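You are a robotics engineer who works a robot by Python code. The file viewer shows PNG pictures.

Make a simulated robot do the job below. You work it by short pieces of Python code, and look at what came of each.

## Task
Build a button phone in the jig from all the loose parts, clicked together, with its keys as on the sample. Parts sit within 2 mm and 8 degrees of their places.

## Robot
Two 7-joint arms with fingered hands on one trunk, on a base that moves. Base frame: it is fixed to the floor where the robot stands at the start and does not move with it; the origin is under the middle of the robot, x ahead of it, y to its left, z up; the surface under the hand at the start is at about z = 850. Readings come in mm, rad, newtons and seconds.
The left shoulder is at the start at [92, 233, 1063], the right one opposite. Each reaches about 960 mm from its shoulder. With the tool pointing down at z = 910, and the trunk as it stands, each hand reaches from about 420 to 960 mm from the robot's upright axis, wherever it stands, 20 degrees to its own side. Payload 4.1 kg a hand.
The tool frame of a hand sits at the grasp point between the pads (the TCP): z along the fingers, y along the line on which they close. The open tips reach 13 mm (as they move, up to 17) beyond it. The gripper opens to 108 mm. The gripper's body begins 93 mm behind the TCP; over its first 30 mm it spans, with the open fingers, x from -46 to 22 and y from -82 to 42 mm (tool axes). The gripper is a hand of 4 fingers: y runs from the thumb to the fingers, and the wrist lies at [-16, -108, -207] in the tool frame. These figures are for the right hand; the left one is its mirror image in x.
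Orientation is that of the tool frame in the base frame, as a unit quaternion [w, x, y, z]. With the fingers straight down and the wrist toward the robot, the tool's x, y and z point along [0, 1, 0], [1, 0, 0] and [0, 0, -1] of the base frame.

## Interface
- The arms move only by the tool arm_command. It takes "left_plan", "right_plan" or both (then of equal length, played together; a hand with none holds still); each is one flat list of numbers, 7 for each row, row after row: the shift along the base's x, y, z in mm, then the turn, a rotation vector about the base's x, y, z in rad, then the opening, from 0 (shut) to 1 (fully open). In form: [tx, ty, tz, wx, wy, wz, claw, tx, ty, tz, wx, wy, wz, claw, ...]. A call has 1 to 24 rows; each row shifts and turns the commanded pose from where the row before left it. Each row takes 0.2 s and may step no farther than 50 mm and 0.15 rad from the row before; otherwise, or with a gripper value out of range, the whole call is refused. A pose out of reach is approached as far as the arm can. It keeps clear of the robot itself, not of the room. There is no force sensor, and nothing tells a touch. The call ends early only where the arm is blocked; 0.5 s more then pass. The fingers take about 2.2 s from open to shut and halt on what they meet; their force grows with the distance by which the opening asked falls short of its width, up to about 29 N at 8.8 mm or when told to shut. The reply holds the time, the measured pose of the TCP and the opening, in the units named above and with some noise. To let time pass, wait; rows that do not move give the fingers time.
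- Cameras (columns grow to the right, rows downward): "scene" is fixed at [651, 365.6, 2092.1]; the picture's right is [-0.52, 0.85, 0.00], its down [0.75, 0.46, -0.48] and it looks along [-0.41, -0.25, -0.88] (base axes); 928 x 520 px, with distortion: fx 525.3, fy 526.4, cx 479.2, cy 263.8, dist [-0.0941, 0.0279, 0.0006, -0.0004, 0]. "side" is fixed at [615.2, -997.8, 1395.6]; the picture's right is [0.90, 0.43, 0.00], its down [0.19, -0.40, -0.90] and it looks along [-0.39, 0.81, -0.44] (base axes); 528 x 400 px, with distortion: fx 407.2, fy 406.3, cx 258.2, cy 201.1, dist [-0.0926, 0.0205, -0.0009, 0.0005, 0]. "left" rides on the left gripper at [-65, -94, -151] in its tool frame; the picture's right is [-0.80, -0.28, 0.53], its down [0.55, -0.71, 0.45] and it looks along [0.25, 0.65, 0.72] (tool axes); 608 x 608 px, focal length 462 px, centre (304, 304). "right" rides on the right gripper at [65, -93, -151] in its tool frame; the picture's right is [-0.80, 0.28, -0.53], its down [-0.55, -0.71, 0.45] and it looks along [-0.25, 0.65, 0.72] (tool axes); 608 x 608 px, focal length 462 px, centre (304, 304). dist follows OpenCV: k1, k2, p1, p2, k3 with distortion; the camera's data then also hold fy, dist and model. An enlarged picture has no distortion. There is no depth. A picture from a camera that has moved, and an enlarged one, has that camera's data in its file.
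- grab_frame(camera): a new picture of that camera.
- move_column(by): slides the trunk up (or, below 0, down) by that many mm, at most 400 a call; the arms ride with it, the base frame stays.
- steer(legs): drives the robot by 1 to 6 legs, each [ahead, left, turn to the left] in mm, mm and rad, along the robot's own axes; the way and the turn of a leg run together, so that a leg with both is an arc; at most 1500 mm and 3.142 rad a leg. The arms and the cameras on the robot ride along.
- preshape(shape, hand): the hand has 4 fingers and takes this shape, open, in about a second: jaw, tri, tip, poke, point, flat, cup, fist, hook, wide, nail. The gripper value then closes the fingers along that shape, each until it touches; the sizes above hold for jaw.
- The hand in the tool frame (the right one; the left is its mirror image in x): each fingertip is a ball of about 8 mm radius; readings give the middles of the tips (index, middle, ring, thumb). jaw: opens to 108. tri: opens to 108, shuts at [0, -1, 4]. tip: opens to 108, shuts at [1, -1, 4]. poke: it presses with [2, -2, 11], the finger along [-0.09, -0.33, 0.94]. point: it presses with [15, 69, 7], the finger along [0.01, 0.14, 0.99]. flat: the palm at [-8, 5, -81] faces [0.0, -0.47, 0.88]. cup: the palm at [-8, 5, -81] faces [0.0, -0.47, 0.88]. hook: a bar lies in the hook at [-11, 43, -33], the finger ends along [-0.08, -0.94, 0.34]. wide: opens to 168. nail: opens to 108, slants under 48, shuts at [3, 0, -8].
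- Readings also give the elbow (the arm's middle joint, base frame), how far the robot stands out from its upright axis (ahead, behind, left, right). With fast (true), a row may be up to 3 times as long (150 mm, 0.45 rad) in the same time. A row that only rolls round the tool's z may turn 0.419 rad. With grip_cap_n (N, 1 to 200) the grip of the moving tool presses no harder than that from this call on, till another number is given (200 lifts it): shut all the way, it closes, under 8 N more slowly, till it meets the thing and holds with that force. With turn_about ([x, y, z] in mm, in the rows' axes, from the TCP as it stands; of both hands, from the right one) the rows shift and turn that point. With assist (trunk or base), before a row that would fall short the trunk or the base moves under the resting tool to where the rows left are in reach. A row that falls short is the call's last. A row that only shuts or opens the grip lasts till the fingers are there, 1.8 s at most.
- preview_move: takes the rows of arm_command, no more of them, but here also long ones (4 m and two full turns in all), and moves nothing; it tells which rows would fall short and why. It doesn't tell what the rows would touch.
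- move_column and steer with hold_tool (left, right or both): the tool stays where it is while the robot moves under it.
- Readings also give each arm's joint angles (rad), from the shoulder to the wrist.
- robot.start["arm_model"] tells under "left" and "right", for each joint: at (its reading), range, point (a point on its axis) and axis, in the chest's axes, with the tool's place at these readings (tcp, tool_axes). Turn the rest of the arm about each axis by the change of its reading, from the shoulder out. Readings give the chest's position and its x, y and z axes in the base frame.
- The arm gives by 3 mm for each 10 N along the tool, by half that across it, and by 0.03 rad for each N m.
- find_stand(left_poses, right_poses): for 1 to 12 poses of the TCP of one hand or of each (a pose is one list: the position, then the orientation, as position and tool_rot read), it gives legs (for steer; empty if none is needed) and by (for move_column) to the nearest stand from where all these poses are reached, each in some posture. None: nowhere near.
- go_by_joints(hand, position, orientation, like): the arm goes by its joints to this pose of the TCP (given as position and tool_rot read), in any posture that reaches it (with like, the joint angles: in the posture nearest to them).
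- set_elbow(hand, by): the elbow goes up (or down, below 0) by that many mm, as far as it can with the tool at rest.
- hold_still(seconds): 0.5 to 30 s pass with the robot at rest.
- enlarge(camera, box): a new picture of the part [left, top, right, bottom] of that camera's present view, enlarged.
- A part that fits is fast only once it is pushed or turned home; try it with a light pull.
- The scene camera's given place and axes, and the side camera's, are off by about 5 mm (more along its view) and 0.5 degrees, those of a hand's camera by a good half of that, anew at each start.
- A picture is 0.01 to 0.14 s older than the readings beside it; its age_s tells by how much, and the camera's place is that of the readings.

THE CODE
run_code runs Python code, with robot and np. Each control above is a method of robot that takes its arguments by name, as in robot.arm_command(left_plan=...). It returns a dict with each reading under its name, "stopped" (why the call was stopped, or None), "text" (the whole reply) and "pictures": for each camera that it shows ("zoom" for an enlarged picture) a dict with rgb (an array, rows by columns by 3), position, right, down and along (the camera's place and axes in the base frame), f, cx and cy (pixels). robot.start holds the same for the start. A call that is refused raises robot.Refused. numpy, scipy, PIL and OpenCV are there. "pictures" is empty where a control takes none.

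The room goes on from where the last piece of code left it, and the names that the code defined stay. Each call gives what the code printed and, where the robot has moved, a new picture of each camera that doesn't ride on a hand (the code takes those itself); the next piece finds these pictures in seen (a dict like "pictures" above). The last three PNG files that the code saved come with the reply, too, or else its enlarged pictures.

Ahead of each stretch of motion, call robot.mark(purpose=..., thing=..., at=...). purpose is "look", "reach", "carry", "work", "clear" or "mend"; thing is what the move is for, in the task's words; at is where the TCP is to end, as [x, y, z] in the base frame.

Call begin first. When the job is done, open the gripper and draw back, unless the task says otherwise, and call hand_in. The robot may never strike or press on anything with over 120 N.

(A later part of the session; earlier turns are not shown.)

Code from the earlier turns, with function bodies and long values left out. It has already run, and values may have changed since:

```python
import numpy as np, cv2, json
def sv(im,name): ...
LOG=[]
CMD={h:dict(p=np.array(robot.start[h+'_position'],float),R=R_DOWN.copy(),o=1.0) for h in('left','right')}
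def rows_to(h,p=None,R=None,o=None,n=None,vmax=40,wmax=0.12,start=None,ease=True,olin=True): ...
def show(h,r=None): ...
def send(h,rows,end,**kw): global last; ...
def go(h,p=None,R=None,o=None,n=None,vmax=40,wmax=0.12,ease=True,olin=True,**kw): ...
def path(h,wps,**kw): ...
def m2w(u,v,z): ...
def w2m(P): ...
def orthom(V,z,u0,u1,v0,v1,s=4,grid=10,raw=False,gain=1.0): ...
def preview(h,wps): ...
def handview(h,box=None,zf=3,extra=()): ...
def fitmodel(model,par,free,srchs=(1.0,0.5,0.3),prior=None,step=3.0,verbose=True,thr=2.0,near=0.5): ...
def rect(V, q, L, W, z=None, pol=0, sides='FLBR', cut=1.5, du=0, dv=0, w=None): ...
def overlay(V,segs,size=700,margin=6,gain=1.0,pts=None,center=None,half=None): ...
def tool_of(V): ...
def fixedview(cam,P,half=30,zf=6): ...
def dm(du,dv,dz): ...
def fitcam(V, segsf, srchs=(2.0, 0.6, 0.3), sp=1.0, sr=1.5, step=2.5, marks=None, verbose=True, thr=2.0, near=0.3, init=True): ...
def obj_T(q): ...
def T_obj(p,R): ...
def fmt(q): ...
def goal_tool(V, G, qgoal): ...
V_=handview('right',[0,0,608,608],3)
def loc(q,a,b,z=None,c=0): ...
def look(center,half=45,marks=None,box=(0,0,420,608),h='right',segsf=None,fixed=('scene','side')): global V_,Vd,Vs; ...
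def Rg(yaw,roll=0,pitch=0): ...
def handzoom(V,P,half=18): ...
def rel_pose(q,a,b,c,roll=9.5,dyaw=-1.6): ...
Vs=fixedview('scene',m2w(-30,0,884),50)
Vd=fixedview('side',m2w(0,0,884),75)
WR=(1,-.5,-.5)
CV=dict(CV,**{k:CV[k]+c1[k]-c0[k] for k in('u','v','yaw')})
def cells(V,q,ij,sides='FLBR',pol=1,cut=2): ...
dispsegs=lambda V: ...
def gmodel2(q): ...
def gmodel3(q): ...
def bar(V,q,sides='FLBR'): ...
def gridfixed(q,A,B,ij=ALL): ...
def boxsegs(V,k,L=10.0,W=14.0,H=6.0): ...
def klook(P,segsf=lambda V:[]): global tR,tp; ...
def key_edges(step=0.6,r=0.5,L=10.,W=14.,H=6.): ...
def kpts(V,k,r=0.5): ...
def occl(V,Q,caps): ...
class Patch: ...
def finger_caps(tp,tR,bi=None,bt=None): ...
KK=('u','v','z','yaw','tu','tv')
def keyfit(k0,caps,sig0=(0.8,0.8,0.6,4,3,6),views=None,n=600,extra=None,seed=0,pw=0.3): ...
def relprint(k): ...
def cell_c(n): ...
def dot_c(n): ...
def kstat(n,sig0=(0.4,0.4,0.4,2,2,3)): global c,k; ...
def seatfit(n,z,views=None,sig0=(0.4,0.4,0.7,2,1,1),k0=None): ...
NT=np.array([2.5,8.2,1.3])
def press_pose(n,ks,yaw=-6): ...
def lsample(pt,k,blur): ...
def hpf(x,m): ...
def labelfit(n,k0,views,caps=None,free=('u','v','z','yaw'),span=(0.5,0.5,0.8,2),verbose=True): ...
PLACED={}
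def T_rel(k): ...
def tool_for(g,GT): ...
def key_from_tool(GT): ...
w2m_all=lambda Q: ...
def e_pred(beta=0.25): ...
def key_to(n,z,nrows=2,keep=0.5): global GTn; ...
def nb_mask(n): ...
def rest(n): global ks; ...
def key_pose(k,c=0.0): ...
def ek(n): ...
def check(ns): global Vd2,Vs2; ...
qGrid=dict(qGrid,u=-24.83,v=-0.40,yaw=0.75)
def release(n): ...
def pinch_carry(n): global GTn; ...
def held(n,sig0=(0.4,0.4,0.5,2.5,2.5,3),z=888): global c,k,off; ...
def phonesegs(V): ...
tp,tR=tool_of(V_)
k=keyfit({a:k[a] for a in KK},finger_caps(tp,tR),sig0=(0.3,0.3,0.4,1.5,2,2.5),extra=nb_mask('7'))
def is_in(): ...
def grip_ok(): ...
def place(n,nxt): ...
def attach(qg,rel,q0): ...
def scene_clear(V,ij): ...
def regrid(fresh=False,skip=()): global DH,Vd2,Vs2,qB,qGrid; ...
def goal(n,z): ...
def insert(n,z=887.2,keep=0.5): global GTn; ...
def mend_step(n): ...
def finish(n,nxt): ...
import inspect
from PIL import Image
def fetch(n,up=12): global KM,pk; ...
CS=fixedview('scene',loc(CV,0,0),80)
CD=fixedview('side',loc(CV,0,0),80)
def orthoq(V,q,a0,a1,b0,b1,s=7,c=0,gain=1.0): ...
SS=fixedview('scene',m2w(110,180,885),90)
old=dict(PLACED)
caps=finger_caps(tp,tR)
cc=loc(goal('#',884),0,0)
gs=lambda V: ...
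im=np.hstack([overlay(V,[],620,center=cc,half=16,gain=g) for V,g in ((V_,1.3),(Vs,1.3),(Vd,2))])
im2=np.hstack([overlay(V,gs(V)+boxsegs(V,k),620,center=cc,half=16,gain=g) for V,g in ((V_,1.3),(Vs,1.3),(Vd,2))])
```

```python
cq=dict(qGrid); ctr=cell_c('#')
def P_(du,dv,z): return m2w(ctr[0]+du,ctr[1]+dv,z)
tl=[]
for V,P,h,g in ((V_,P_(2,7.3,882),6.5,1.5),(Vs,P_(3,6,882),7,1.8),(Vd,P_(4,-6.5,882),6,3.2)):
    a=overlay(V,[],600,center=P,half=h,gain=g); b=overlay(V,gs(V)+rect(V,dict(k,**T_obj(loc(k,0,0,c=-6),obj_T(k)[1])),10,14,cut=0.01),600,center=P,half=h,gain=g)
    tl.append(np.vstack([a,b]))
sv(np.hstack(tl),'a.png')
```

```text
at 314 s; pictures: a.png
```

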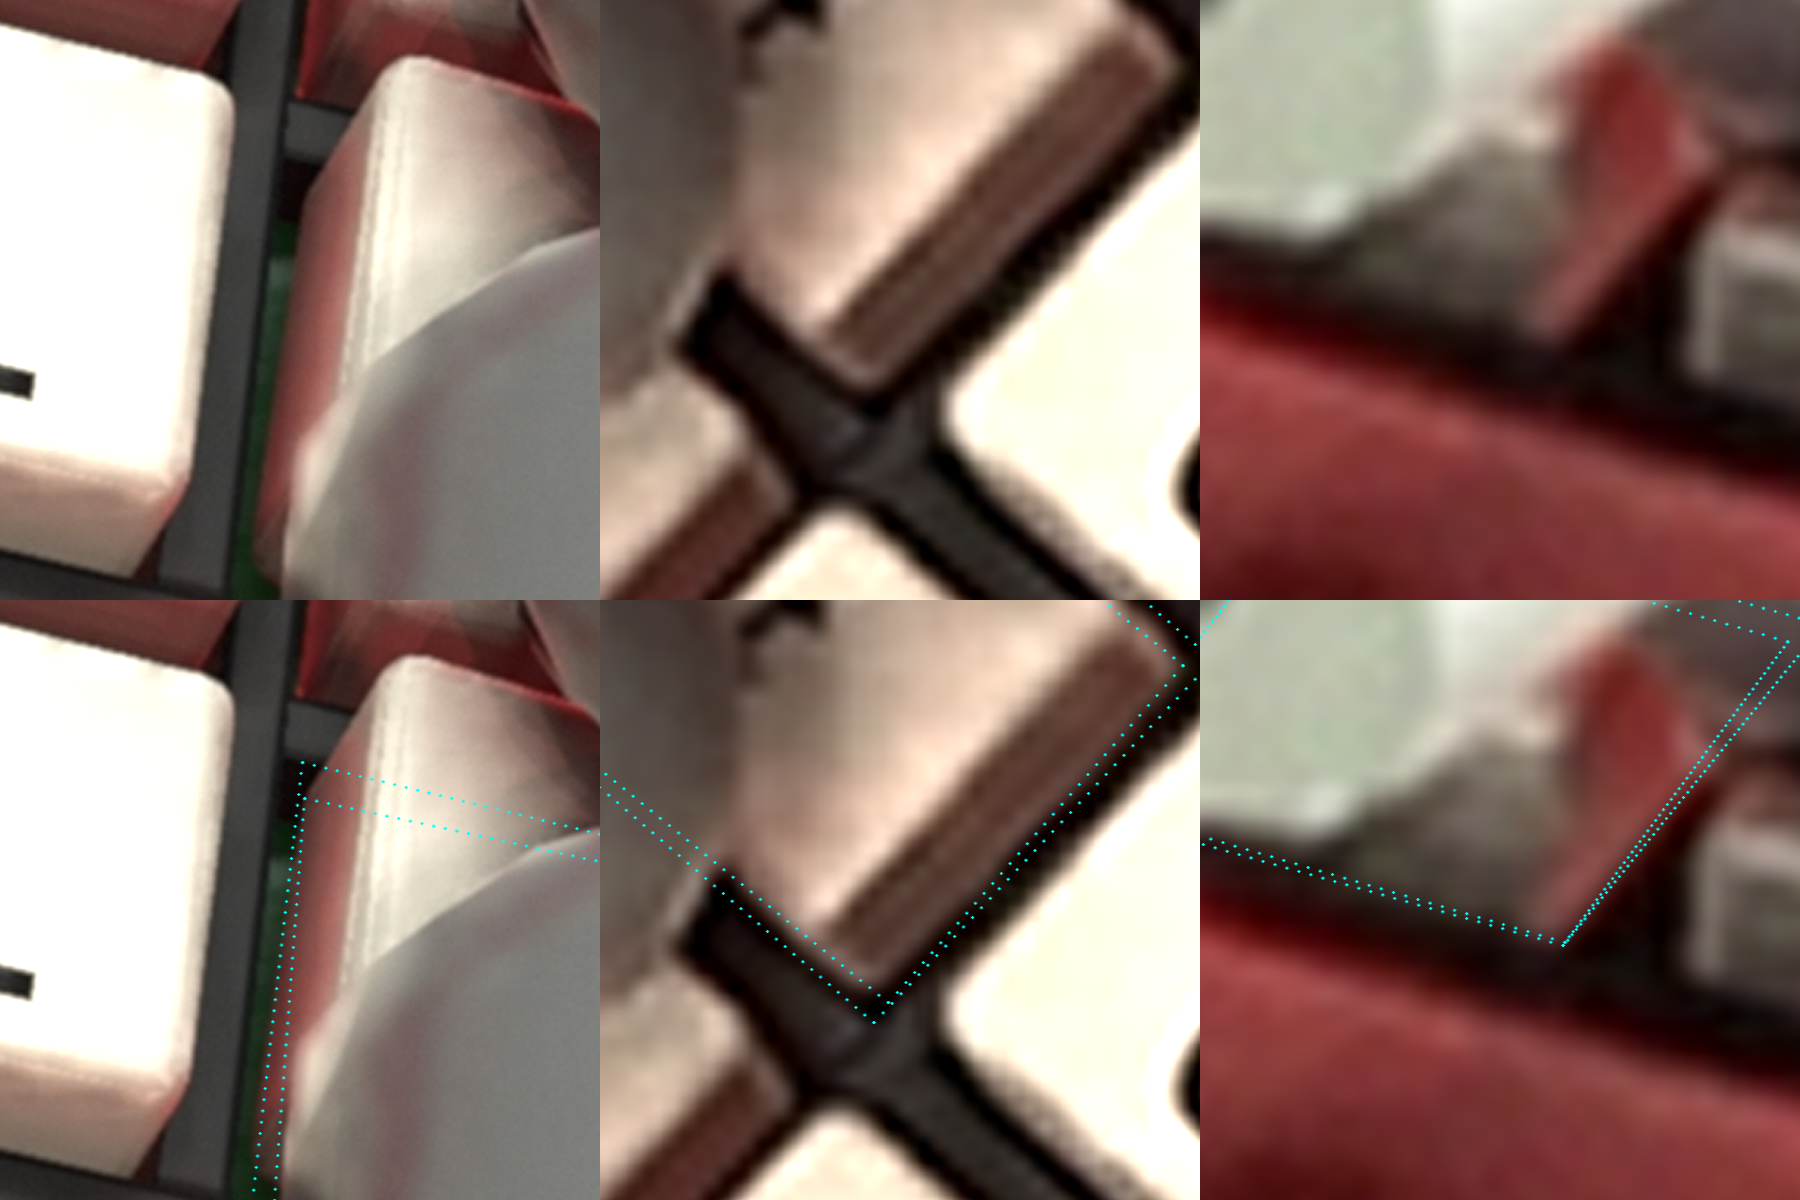

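```python
finish('#',None)
klook(loc(goal('#',885),0,0),phonesegs)
caps=finger_caps(tp,tR)
kk=keyfit(goal('#',885.4),caps,sig0=(0.4,0.4,0.8,2,4,4),extra=nb_mask('#')); print(fmt(kk),kk['score'])
im=np.hstack([overlay(V,boxsegs(V,goal('#',885.4)),600,center=cc,half=20,gain=g) for V,g in ((V_,1.3),(Vs,1.3),(Vd,2))])
sv(im,'a.png')
```

```text
right t 315.7 pos [471.9 -84.2 890. ] cmd-meas [-0.11  3.44  1.86] rot err(deg) [-0.04 -0.1   0.06] open 5.4 tips [2.9, 11.9, -7.5] [1.5, -12.1, -8.3] stopped None
tool [-51.92 -19.41 890.04] true-cmd [ 0.71 -4.32 -1.83] rot true-cmd [-0.05 -0.02 -0.24]
u -50.45 v -17.00 z 886.22 yaw 2.49 tu 1.15 tv -5.47 1.6485959761429914
at 316 s; pictures: scene, side, a.png
```

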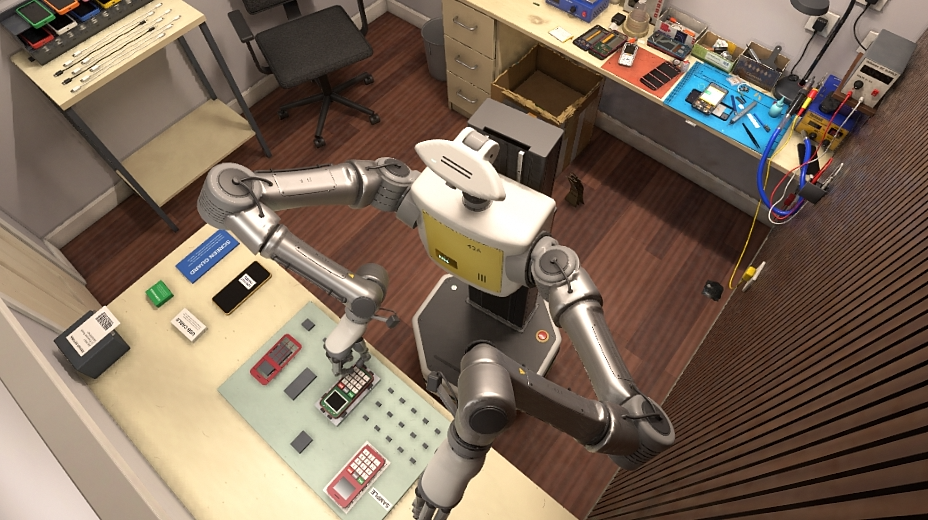

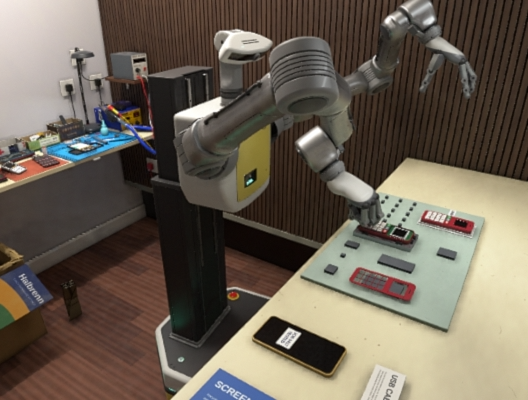

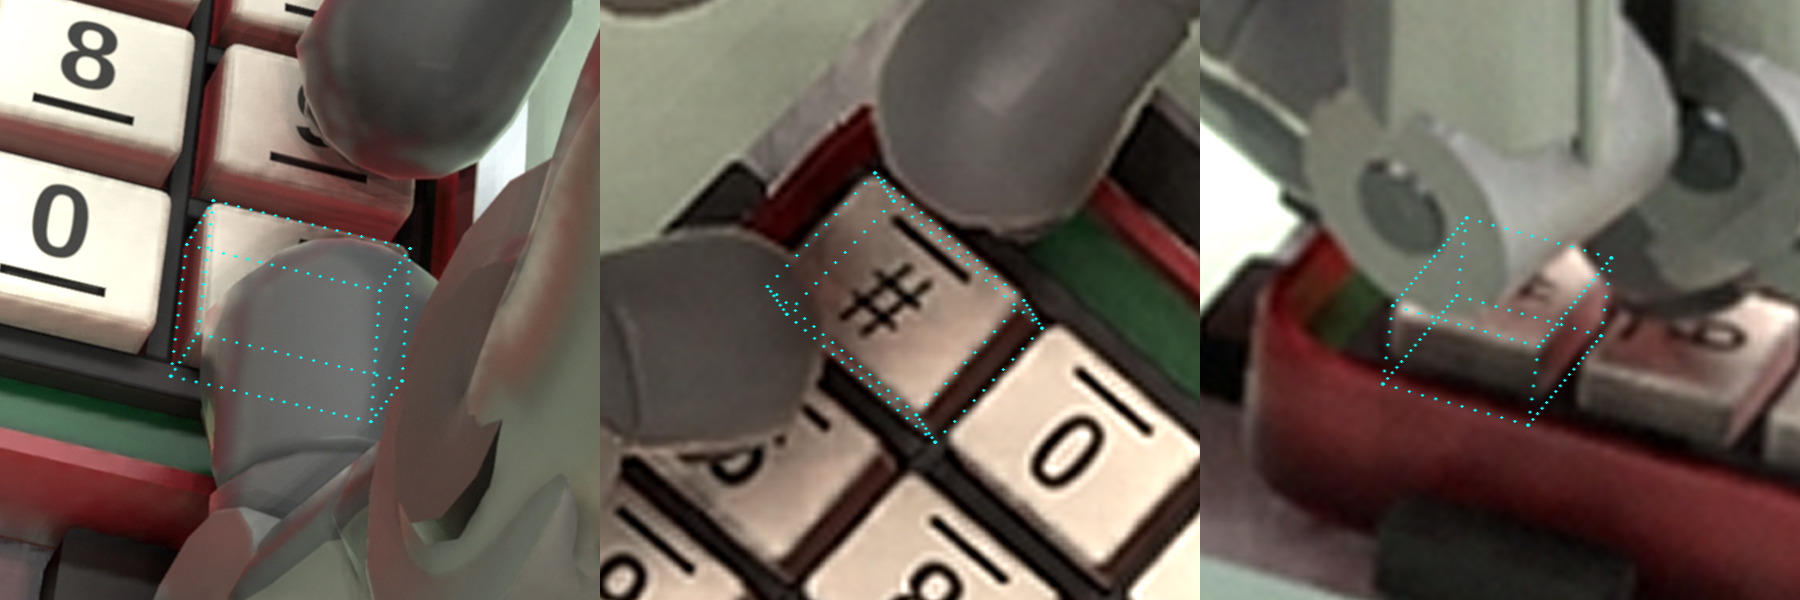

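```python
import types
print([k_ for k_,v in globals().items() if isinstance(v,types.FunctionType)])
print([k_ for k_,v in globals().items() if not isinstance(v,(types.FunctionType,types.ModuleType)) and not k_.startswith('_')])
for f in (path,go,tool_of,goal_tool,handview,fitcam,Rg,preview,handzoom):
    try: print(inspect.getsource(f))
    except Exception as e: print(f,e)
Image.new('RGB',(8,8)).save('a.png')
```

```text
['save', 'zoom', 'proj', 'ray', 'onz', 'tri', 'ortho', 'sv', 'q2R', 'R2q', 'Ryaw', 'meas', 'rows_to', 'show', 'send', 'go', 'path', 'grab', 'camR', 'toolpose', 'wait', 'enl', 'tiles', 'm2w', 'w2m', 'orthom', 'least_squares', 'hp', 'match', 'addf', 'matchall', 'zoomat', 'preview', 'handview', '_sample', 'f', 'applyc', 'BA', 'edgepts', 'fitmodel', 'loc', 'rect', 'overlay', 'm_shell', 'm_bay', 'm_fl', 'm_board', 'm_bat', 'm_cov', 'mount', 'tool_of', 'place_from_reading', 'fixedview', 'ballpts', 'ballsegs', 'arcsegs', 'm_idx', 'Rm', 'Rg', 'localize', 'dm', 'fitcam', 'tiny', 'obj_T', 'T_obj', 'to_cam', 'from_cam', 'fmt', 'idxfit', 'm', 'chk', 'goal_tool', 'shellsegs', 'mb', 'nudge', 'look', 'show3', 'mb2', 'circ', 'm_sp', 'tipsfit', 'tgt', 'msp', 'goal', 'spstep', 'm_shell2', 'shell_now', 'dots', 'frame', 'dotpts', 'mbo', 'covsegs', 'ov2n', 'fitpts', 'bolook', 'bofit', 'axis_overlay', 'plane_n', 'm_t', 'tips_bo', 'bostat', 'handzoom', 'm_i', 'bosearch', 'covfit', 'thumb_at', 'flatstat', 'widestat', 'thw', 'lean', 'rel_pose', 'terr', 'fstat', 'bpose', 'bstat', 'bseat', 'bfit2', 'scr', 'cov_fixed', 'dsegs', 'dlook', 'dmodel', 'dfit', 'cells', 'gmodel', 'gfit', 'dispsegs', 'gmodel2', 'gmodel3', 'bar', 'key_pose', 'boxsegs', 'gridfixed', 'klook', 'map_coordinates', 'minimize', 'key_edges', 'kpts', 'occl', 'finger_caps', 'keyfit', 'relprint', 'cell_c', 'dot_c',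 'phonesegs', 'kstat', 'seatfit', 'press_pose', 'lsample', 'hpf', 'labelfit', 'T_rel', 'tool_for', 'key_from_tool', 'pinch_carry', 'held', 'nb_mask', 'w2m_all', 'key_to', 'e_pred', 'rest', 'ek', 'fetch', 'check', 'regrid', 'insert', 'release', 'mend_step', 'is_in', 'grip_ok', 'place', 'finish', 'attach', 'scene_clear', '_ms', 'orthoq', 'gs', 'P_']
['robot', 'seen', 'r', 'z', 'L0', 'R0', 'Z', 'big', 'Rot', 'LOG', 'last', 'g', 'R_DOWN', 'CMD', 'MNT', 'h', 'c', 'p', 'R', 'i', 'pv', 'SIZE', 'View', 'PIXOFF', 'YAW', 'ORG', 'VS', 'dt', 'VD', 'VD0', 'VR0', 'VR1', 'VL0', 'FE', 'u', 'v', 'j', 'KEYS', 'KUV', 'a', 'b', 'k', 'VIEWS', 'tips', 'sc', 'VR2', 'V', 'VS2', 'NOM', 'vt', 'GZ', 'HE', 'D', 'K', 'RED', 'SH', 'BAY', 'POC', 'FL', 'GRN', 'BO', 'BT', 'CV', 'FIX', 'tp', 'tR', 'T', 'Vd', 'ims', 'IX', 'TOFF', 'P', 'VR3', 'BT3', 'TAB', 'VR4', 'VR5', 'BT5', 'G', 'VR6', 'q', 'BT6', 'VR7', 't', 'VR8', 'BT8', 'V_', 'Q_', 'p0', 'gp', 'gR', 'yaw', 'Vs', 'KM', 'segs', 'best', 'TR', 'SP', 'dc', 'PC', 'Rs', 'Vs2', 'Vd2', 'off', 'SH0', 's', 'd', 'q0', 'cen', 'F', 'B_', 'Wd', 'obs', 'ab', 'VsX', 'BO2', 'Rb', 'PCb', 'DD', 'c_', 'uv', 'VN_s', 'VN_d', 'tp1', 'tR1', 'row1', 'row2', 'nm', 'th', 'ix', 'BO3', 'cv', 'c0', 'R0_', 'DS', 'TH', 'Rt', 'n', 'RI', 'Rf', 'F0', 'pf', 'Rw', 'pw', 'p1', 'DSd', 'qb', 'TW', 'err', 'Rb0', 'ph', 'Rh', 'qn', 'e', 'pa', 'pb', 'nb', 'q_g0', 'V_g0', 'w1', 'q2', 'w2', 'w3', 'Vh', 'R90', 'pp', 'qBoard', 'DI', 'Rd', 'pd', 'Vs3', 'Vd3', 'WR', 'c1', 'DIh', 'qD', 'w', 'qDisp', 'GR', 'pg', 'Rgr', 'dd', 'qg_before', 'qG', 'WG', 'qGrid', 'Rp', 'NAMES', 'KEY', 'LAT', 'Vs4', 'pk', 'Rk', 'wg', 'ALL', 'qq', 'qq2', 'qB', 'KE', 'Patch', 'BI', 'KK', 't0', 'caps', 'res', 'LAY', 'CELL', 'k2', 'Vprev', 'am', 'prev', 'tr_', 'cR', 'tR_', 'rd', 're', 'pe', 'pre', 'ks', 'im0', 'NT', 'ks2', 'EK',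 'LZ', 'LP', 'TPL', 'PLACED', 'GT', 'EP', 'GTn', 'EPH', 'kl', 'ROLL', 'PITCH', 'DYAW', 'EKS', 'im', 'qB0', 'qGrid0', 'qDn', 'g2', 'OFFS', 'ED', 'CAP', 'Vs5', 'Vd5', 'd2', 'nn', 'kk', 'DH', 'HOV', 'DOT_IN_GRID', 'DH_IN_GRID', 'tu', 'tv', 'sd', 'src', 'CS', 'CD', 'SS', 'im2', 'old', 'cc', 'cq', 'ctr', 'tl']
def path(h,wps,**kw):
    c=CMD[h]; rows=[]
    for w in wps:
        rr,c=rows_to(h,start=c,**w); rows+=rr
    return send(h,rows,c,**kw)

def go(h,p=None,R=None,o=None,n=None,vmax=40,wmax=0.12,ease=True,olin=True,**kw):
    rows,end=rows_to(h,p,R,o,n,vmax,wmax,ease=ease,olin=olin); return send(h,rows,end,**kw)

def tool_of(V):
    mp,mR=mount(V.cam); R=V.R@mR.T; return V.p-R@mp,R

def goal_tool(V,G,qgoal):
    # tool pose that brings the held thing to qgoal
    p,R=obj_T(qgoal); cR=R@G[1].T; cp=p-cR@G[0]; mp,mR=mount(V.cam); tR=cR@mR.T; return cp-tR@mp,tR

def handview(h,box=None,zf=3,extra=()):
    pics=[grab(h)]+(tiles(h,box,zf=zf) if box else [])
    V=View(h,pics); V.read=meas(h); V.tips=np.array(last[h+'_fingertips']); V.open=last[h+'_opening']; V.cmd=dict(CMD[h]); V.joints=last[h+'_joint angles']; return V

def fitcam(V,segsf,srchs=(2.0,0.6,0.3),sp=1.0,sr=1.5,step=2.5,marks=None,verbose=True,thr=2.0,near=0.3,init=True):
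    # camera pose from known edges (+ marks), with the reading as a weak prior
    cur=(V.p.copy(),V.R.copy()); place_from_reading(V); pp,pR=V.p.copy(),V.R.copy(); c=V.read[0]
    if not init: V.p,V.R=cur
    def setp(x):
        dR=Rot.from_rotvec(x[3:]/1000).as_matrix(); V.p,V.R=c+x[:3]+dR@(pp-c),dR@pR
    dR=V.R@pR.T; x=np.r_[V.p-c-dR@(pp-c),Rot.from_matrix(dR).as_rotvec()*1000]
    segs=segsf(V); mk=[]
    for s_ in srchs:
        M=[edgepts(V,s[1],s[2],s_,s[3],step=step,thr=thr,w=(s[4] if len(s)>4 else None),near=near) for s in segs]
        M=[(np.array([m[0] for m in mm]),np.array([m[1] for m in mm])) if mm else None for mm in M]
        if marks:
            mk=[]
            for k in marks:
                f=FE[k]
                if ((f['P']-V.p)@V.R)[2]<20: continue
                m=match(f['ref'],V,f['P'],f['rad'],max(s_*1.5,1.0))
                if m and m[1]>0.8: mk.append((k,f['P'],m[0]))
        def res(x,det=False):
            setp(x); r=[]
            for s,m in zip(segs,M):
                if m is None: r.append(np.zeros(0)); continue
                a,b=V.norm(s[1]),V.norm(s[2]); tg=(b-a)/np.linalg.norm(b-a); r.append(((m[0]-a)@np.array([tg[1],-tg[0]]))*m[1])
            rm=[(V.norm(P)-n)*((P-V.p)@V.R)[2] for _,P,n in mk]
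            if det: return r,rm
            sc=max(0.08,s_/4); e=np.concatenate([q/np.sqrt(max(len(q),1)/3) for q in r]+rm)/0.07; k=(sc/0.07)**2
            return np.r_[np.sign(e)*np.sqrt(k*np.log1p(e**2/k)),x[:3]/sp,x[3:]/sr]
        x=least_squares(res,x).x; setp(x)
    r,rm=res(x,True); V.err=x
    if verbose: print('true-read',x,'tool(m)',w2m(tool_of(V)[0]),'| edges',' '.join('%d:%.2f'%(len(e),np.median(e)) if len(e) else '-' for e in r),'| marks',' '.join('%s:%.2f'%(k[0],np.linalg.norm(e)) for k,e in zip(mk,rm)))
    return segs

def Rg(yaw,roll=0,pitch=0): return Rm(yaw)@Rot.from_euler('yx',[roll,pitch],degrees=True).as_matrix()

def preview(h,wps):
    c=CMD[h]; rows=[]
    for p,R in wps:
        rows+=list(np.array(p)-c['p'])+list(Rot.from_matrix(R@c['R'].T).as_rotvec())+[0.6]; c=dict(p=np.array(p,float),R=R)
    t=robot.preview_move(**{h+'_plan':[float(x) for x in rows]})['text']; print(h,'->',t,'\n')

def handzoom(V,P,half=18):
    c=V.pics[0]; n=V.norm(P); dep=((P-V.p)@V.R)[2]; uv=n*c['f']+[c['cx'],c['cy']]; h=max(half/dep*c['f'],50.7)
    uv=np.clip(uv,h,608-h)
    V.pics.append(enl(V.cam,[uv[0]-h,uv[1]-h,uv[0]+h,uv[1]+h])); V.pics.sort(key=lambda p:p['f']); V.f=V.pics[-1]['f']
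at 316 s; pictures: a.png
```

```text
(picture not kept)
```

```python
print(type(LOG),len(LOG)); print(type(LOG[-1]), LOG[-1] if not isinstance(LOG[-1],dict) else list(LOG[-1].keys()))
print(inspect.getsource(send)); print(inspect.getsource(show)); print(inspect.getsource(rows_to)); print(NT if 'NT' in globals() else '')
Image.new('RGB',(8,8)).save('a.png')
```

```text
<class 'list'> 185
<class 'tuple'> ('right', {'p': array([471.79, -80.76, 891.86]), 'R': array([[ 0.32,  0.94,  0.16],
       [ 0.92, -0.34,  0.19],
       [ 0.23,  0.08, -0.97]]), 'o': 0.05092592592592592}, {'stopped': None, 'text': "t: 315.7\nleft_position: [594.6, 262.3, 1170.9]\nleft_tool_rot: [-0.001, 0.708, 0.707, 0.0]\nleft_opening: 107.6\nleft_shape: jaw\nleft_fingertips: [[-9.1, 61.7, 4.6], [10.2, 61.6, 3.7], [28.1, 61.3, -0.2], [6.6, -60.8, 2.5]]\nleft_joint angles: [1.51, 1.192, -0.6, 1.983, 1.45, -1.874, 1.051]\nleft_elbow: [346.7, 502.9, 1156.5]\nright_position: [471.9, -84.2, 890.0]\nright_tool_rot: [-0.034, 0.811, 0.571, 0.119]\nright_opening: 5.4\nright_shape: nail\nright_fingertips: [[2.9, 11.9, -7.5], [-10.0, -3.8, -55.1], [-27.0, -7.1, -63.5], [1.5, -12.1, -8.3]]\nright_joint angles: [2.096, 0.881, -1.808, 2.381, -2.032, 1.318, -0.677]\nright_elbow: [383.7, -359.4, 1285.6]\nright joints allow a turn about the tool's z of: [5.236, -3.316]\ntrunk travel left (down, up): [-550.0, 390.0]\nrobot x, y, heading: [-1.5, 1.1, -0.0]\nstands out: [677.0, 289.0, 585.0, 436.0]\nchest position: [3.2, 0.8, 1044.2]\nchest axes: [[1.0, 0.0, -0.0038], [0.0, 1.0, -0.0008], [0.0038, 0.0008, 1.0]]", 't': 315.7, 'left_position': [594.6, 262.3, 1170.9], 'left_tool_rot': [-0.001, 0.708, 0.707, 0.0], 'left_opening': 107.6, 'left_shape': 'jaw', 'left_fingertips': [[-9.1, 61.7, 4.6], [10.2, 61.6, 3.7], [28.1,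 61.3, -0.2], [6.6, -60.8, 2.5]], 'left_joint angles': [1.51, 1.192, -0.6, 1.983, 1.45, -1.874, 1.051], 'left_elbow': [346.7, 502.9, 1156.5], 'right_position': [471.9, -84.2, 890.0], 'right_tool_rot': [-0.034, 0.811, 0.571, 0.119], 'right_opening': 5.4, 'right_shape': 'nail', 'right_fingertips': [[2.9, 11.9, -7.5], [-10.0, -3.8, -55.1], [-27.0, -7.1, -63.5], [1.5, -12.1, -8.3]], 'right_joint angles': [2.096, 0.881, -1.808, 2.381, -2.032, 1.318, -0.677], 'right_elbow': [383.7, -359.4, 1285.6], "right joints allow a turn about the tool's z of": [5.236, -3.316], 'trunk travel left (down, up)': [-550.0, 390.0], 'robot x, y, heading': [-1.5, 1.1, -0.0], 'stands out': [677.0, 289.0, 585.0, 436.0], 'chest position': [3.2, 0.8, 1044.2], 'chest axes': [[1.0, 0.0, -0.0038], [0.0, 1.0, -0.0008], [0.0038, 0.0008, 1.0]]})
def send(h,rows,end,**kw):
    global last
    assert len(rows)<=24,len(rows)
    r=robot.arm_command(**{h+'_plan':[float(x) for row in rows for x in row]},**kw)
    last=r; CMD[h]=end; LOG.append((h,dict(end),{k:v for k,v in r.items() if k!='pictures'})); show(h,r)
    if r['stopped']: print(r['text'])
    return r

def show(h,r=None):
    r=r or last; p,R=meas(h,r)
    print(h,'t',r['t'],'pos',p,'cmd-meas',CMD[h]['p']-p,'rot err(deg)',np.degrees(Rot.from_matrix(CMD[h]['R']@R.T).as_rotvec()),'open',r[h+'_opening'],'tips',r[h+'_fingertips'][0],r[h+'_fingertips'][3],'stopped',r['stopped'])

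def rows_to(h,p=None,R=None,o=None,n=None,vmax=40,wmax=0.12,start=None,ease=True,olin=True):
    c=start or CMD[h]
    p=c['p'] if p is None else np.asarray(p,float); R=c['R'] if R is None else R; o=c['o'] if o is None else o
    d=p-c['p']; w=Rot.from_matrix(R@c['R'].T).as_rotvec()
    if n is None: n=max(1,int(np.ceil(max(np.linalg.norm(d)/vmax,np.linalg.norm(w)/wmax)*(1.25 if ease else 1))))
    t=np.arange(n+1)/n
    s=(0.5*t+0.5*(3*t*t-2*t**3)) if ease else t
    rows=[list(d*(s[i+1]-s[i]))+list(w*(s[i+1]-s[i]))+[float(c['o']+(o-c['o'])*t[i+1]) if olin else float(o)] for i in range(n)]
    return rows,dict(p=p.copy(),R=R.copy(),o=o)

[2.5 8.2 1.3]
at 316 s; pictures: a.png
```

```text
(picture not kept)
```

```python
lo=None
for i,(h,c_,r_) in enumerate(LOG):
    if r_['right_shape']=='nail' and r_['right_opening']>25:
        t=np.array(r_['right_fingertips']); key=(round(c_['o']*108,1),)
        if key!=lo or True: print(i,r_['t'],'cmd %.1f'%(c_['o']*108),'open',r_['right_opening'],t[0],t[3],'dist %.1f'%np.linalg.norm(t[0]-t[3]),'roll %.1f'%np.degrees(np.arctan2(t[0,2]-t[3,2],t[0,1]-t[3,1])),'z %.1f'%r_['right_position'][2])
        lo=key
Image.new('RGB',(8,8)).save('a.png')
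```

```text
0 8.6 cmd 45.4 open 45.0 [ 0.5 30.4 -8.6] [ -2.1 -31.4  -9.4] dist 61.9 roll 0.7 z 989.6
10 30.4 cmd 51.3 open 50.9 [-0.3 32.2 -5.7] [ -2.  -33.4  -7.9] dist 65.7 roll 1.9 z 864.7
11 31.7 cmd 0.0 open 44.1 [-0.1 29.  -8.7] [ -1.3 -30.6  -8.6] dist 59.6 roll -0.1 z 860.5
12 32.6 cmd 0.0 open 42.6 [ 0.9 29.2 -8.6] [ -1.5 -29.3  -8.3] dist 58.5 roll -0.3 z 876.2
13 36.7 cmd 0.0 open 42.6 [ 0.9 29.2 -8.6] [ -1.5 -29.3  -8.3] dist 58.5 roll -0.3 z 894.1
14 37.4 cmd 0.0 open 42.6 [ 0.9 29.2 -8.6] [ -1.5 -29.3  -8.3] dist 58.5 roll -0.3 z 886.4
15 38.3 cmd 0.0 open 42.6 [ 0.9 29.2 -8.6] [ -1.5 -29.3  -8.3] dist 58.5 roll -0.3 z 881.9
16 40.2 cmd 48.6 open 48.2 [ 1.  31.8 -7.5] [ -1.8 -31.8 -10.2] dist 63.7 roll 2.4 z 886.4
35 70.4 cmd 52.4 open 52.6 [ 0.  34.2 -5.1] [ -2.5 -33.7  -6.9] dist 68.0 roll 1.5 z 872.3
36 71.2 cmd 52.4 open 52.6 [ 0.  34.2 -5.1] [ -2.2 -34.8  -7.1] dist 69.1 roll 1.7 z 867.7
37 72.0 cmd 0.0 open 48.3 [ 0.  30.7 -6.7] [ -2.9 -32.9  -6.4] dist 63.7 roll -0.3 z 868.2
38 73.3 cmd 0.0 open 46.2 [ 0.7 29.6 -7.4] [ -2.  -31.2  -7.9] dist 60.9 roll 0.5 z 873.3
39 74.2 cmd 0.0 open 33.8 [ 2.2 21.8 -8.3] [  0.2 -23.   -9.9] dist 44.9 roll 2.0 z 893.2
40 77.0 cmd 52.9 open 52.9 [ 0.2 34.  -4.7] [ -1.8 -34.4  -6.4] dist 68.5 roll 1.4 z 869.1
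41 78.7 cmd 0.0 open 39.4 [-0.1 29.  -7.5] [ -0.9 -24.9 -10.6] dist 54.0 roll 3.3 z 863.3
42 80.8 cmd 49.5 open 53.1 [-0.1 30.9 -4.9] [ -2.5 -33.8  -6.2] dist 64.8 roll 1.2 z 878.2
43 81.7 cmd 49.5 open 48.9 [ 0.1 32.6 -6.2] [ -2.4 -32.1  -8.4] dist 64.8 roll 1.9 z 871.5
44 82.6 cmd 49.5 open 49.3 [ 0.1 32.6 -6.2] [ -1.5 -32.8  -8.2] dist 65.5 roll 1.8 z 866.4
45 83.5 cmd 0.0 open 48.3 [-0.3 31.3 -7.9] [ -2.  -32.7  -8.6] dist 64.0 roll 0.6 z 864.6
46 86.0 cmd 0.0 open 31.8 [ 2.4 19.4 -9.9] [  1.1 -21.1  -9.5] dist 40.5 roll -0.6 z 869.7
48 93.0 cmd 108.0 open 101.2 [-1.  58.3  3.7] [ -7.2 -58.4   3.6] dist 116.9 roll 0.0 z 894.3
49 95.3 cmd 108.0 open 102.9 [-0.2 58.1  3.1] [ -6.8 -61.5   1.7] dist 119.8 roll 0.7 z 885.1
50 97.1 cmd 108.0 open 102.9 [-0.2 58.1  3.1] [ -6.8 -61.5   1.7] dist 119.8 roll 0.7 z 916.8
61 124.4 cmd 52.0 open 51.8 [-0.6 32.8 -6.6] [ -2.3 -33.6  -6. ] dist 66.4 roll -0.5 z 876.7
62 125.6 cmd 52.0 open 51.6 [-0.2 34.  -5.2] [ -1.7 -34.   -7.2] dist 68.0 roll 1.7 z 866.3
63 127.6 cmd 42.5 open 46.3 [ 1.  29.9 -7.9] [ -2.3 -31.3  -8.9] dist 61.3 roll 0.9 z 863.0
64 129.9 cmd 42.5 open 46.1 [ 1.  29.9 -7.9] [ -0.6 -30.3  -9.6] dist 60.2 roll 1.6 z 873.3
65 132.8 cmd 42.5 open 46.1 [ 1.  29.9 -7.9] [ -0.6 -30.3  -9.6] dist 60.2 roll 1.6 z 887.1
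66 133.2 cmd 42.5 open 46.1 [ 1.  29.9 -7.9] [ -0.6 -30.3  -9.6] dist 60.2 roll 1.6 z 887.7
67 134.1 cmd 42.5 open 46.1 [ 1.  29.9 -7.9] [ -0.6 -30.3  -9.6] dist 60.2 roll 1.6 z 886.1
68 134.6 cmd 42.5 open 46.1 [ 1.  29.9 -7.9] [ -0.6 -30.3  -9.6] dist 60.2 roll 1.6 z 886.9
69 135.7 cmd 53.0 open 53.8 [-0.3 35.1 -5.1] [ -1.7 -34.9  -5.4] dist 70.0 roll 0.2 z 887.7
70 138.4 cmd 30.0 open 28.9 [ 1.1 21.9 -8.2] [ -0.3 -21.1  -8.5] dist 43.0 roll 0.4 z 881.2
71 141.1 cmd 43.0 open 42.2 [ 1.7 27.9 -7.7] [ -0.3 -30.3  -9.2] dist 58.3 roll 1.5 z 875.4
72 141.8 cmd 43.0 open 42.2 [ 1.7 27.9 -7.7] [ -0.3 -30.3  -9.2] dist 58.3 roll 1.5 z 870.2
73 143.2 cmd 31.0 open 35.0 [ 1.5 24.9 -7.7] [ -1.2 -27.1  -8.4] dist 52.1 roll 0.8 z 869.9
74 143.9 cmd 31.0 open 34.6 [ 1.5 24.9 -7.7] [ -1.2 -27.1  -8.4] dist 52.1 roll 0.8 z 875.8
75 146.9 cmd 31.0 open 34.6 [ 1.5 24.9 -7.7] [ -1.2 -27.1  -8.4] dist 52.1 roll 0.8 z 889.8
76 147.5 cmd 31.0 open 34.5 [ 1.5 24.9 -7.7] [ -1.2 -27.1  -8.4] dist 52.1 roll 0.8 z 884.7
77 149.1 cmd 39.5 open 39.7 [ 1.4 27.7 -8.2] [ -0.9 -28.1  -9. ] dist 55.9 roll 0.8 z 888.3
79 153.4 cmd 48.5 open 48.6 [-0.6 32.4 -7. ] [ -1.8 -30.9  -8.8] dist 63.3 roll 1.6 z 875.1
80 154.0 cmd 48.5 open 48.6 [-0.6 32.4 -7. ] [ -1.8 -30.9  -8.8] dist 63.3 roll 1.6 z 866.8
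81 155.1 cmd 39.0 open 44.8 [-0.1 28.7 -7.4] [ -0.7 -30.4  -8.5] dist 59.1 roll 1.1 z 868.7
82 156.0 cmd 39.0 open 44.1 [-0.1 28.7 -7.4] [ -0.7 -30.4  -8.5] dist 59.1 roll 1.1 z 872.6
83 158.6 cmd 39.0 open 44.1 [-0.1 28.7 -7.4] [ -0.7 -30.4  -8.5] dist 59.1 roll 1.1 z 890.1
84 159.9 cmd 39.0 open 43.8 [-0.1 28.7 -7.4] [ -0.7 -30.4  -8.5] dist 59.1 roll 1.1 z 884.8
85 160.6 cmd 39.0 open 43.4 [ 1.9 29.6 -7.1] [ -0.7 -30.4  -8.5] dist 60.1 roll 1.3 z 885.9
86 161.9 cmd 47.5 open 47.5 [ 1.  31.2 -6.8] [ -1.8 -32.3  -8.8] dist 63.6 roll 1.8 z 890.5
at 316 s; pictures: a.png
```

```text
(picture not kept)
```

```python
CM=dict(L=130,W=60,wa=34,wl=32,ww=40,ca=-25,cl=11.8,cw=15.8,pa=12.6,pb=16.6,th=1.2)
def sil_rect(V,q,L,W,du,dv,hole,sides,cut,th):
    p,R=obj_T(q); out=[]; a,b=L/2,W/2
    E={'F':((a,-b+cut),(a,b-cut),(1,0)),'L':((a-cut,b),(-a+cut,b),(0,1)),'B':((-a,b-cut),(-a,-b+cut),(-1,0)),'R':((-a+cut,-b),(a-cut,-b),(0,-1))}
    for s in sides:
        A,B,n=E[s]; n=R@np.array([n[0],n[1],0.])*(-1 if hole else 1); A=p+R@np.array([A[0]+du,A[1]+dv,0]); B=p+R@np.array([B[0]+du,B[1]+dv,0])
        if n@(V.p-(A+B)/2)>0: A=A-th*R[:,2]; B=B-th*R[:,2]
        out.append((V,A,B,-1 if hole else 1,WR))
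    return out
ALLC=[(i,j) for i in range(5) for j in range(3)]
def cov_edges(V,q,outer='FLBR',win='FLBR',cl=ALLC,cs='FLBR',M=None):
    m=dict(CM); m.update({k_:q[k_] for k_ in CM if k_ in q and M})
    S=sil_rect(V,q,m['L'],m['W'],0,0,False,outer,11,m['th'])+sil_rect(V,q,m['wl'],m['ww'],m['wa'],0,True,win,2.5,m['th'])
    for i,j in cl: S+=sil_rect(V,q,m['cl'],m['cw'],m['ca']+m['pa']*(2-i),m['pb']*(1-j),True,cs,2,m['th'])
    return S
q0=dict({a:float(CV[a]) for a in ('u','v','z','yaw')},tu=0,tv=0,**CM)
qm=fitmodel(lambda q:cov_edges(CS,q,M=1)+cov_edges(CD,q,M=1),q0,['u','v','z','yaw']+list(CM),srchs=(0.8,0.5,0.3),verbose=False)
print({k_:round(v,2) for k_,v in qm.items() if k_!='_res'}); print(np.std(np.concatenate(qm['_res'])))
sv(np.hstack([overlay(V,cov_edges(V,qm,M=1),900,gain=1.3) for V in (CS,CD)]),'a.png')
pg,Rgc=rel_pose(qm,6,0.9,2,roll=11,dyaw=-2)
print(w2m(pg),pg)
preview('right',[(CMD['right']['p']+[0,0,20],CMD['right']['R']),(pg+[0,0,25],Rgc),(pg,Rgc)])
```

```text
{'u': 58.09, 'v': -196.32, 'z': 867.12, 'yaw': 2.06, 'tu': 0, 'tv': 0, 'L': 129.9, 'W': 59.83, 'wa': 33.97, 'wl': 31.94, 'ww': 39.99, 'ca': -24.95, 'cl': 11.42, 'cw': 15.38, 'pa': 12.63, 'pb': 16.68, 'th': 0.4}
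0.07677716909186347
[  64.05 -195.21  869.12] [ 561.03 -275.93  869.12]
right -> every row is in reach
right fingertips at the last pose, as now bent (base frame): [[562.0, -292.0, 875.0], [542.0, -273.0, 920.0], [525.0, -267.0, 925.0], [564.0, -268.0, 876.0]]
at 316 s; pictures: scene, side, a.png
```

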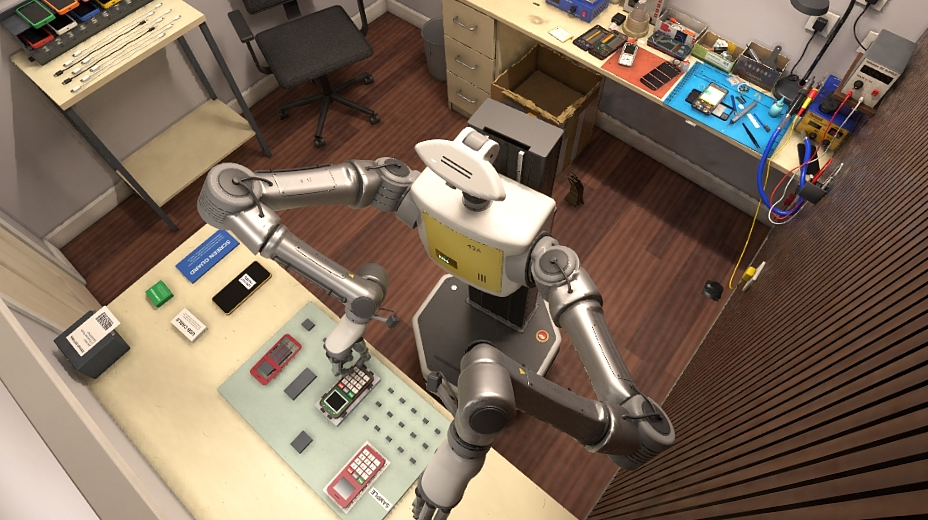

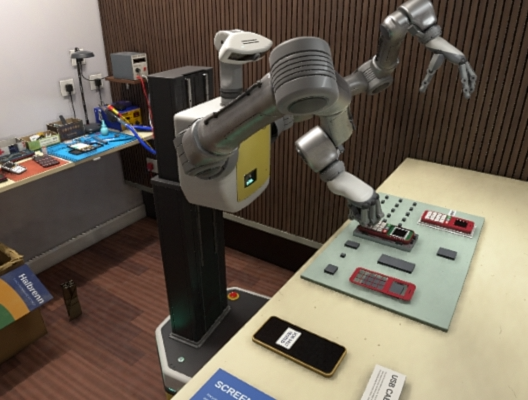

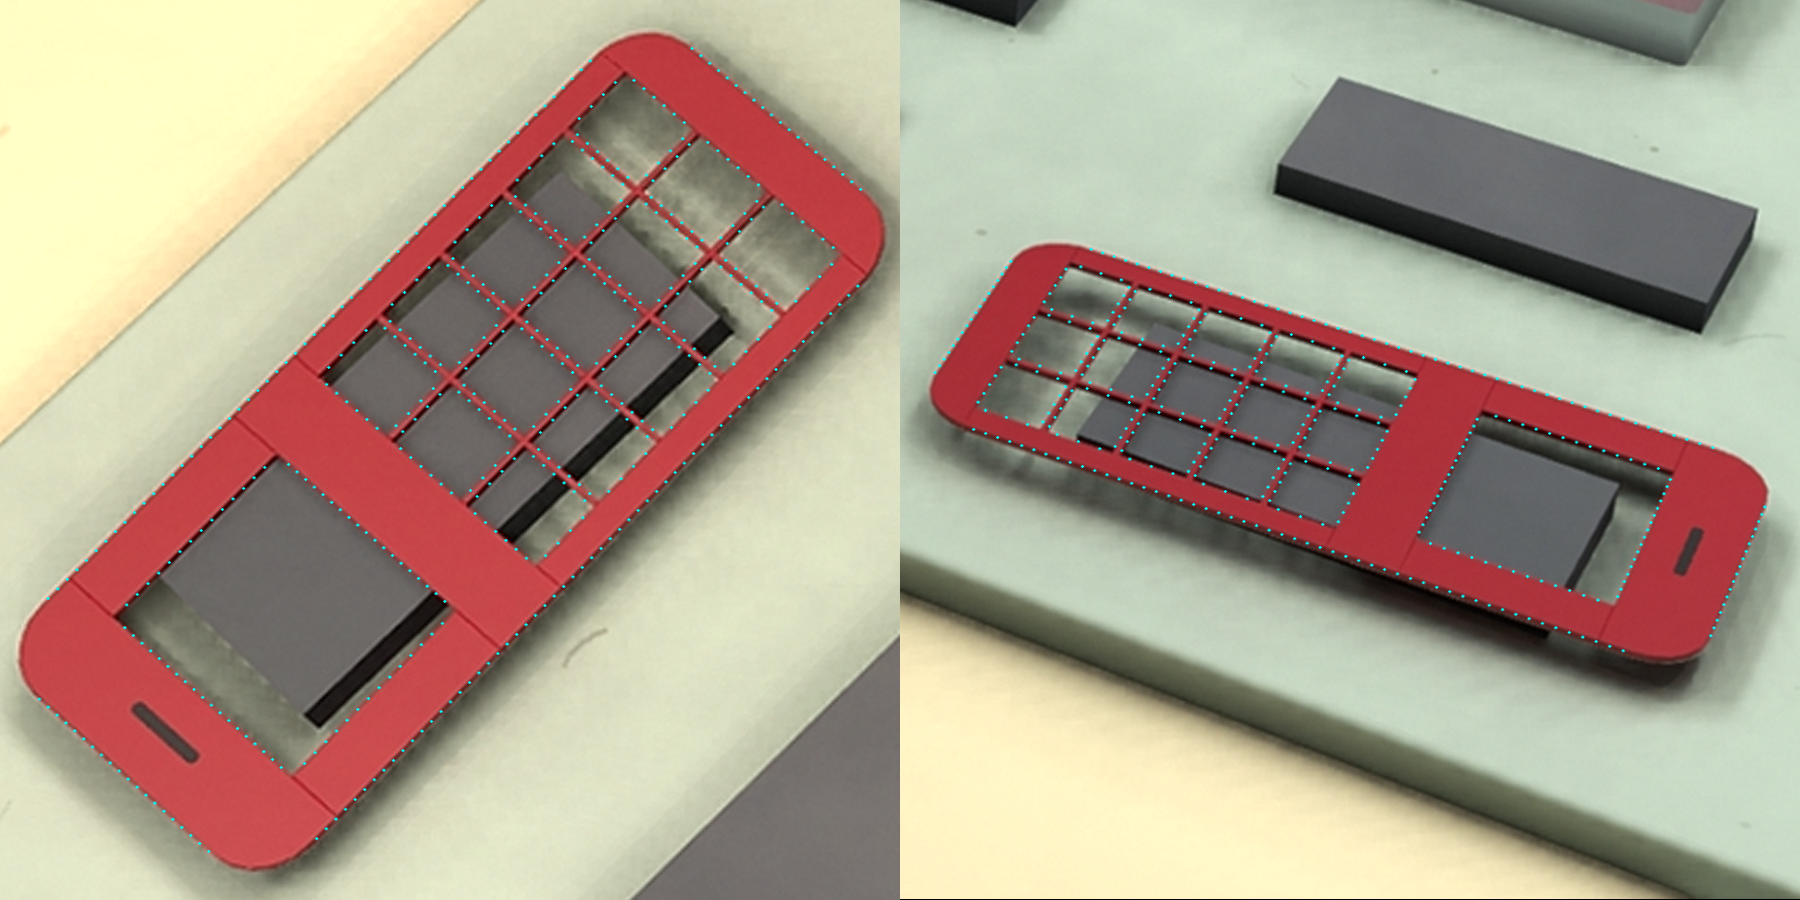

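```python
CM.update(cl=11.6,cw=15.6,th=0.8)
qC=dict(u=58.1,v=-196.25,z=867.0,yaw=2.08,tu=0,tv=0)
pg,Rgc=rel_pose(qC,6,0.9,1.7,roll=11,dyaw=-2)
robot.mark(purpose='reach',thing='front cover',at=[float(x) for x in pg])
p0=CMD['right']['p'].copy()
hov=pg+dm(-0.5,0,9.0)
path('right',[dict(p=p0+dm(2,-4,11),n=1,ease=False),dict(p=hov+dm(-4,8,18),R=Rgc,o=56/108,n=14),dict(p=hov,n=2)],grip_cap_n=5)
def covlook(q,outer='FLBR',win='FLBR',cl=(),fixed=('side',)):
    global tp,tR
    look(loc(q,0,0),80,box=(0,0,608,608),segsf=lambda V:cov_edges(V,q,outer,win,cl),fixed=fixed); tp,tR=tool_of(V_)
covlook(qC,outer='FR')
print('tool in cover',obj_T(qC)[1].T@(tp-obj_T(qC)[0]))
sv(np.hstack([overlay(V_,cov_edges(V_,qC),900),overlay(Vd,cov_edges(Vd,qC),900)]),'a.png')
```

```text
right t 319.6 pos [ 562.3 -278.9  877.4] cmd-meas [-1.75  3.12  0.3 ] rot err(deg) [ 0.01 -0.3  -0.22] open 55.6 tips [-0.9, 36.8, -3.7] [-3.2, -36.1, -4.7] stopped None
tool [  66.41 -197.52  876.38] true-cmd [ 2.84 -2.38 -1.32] rot true-cmd [0.02 0.31 0.1 ]
tool in cover [ 8.26 -1.57  9.38]
at 320 s; pictures: scene, side, a.png
```

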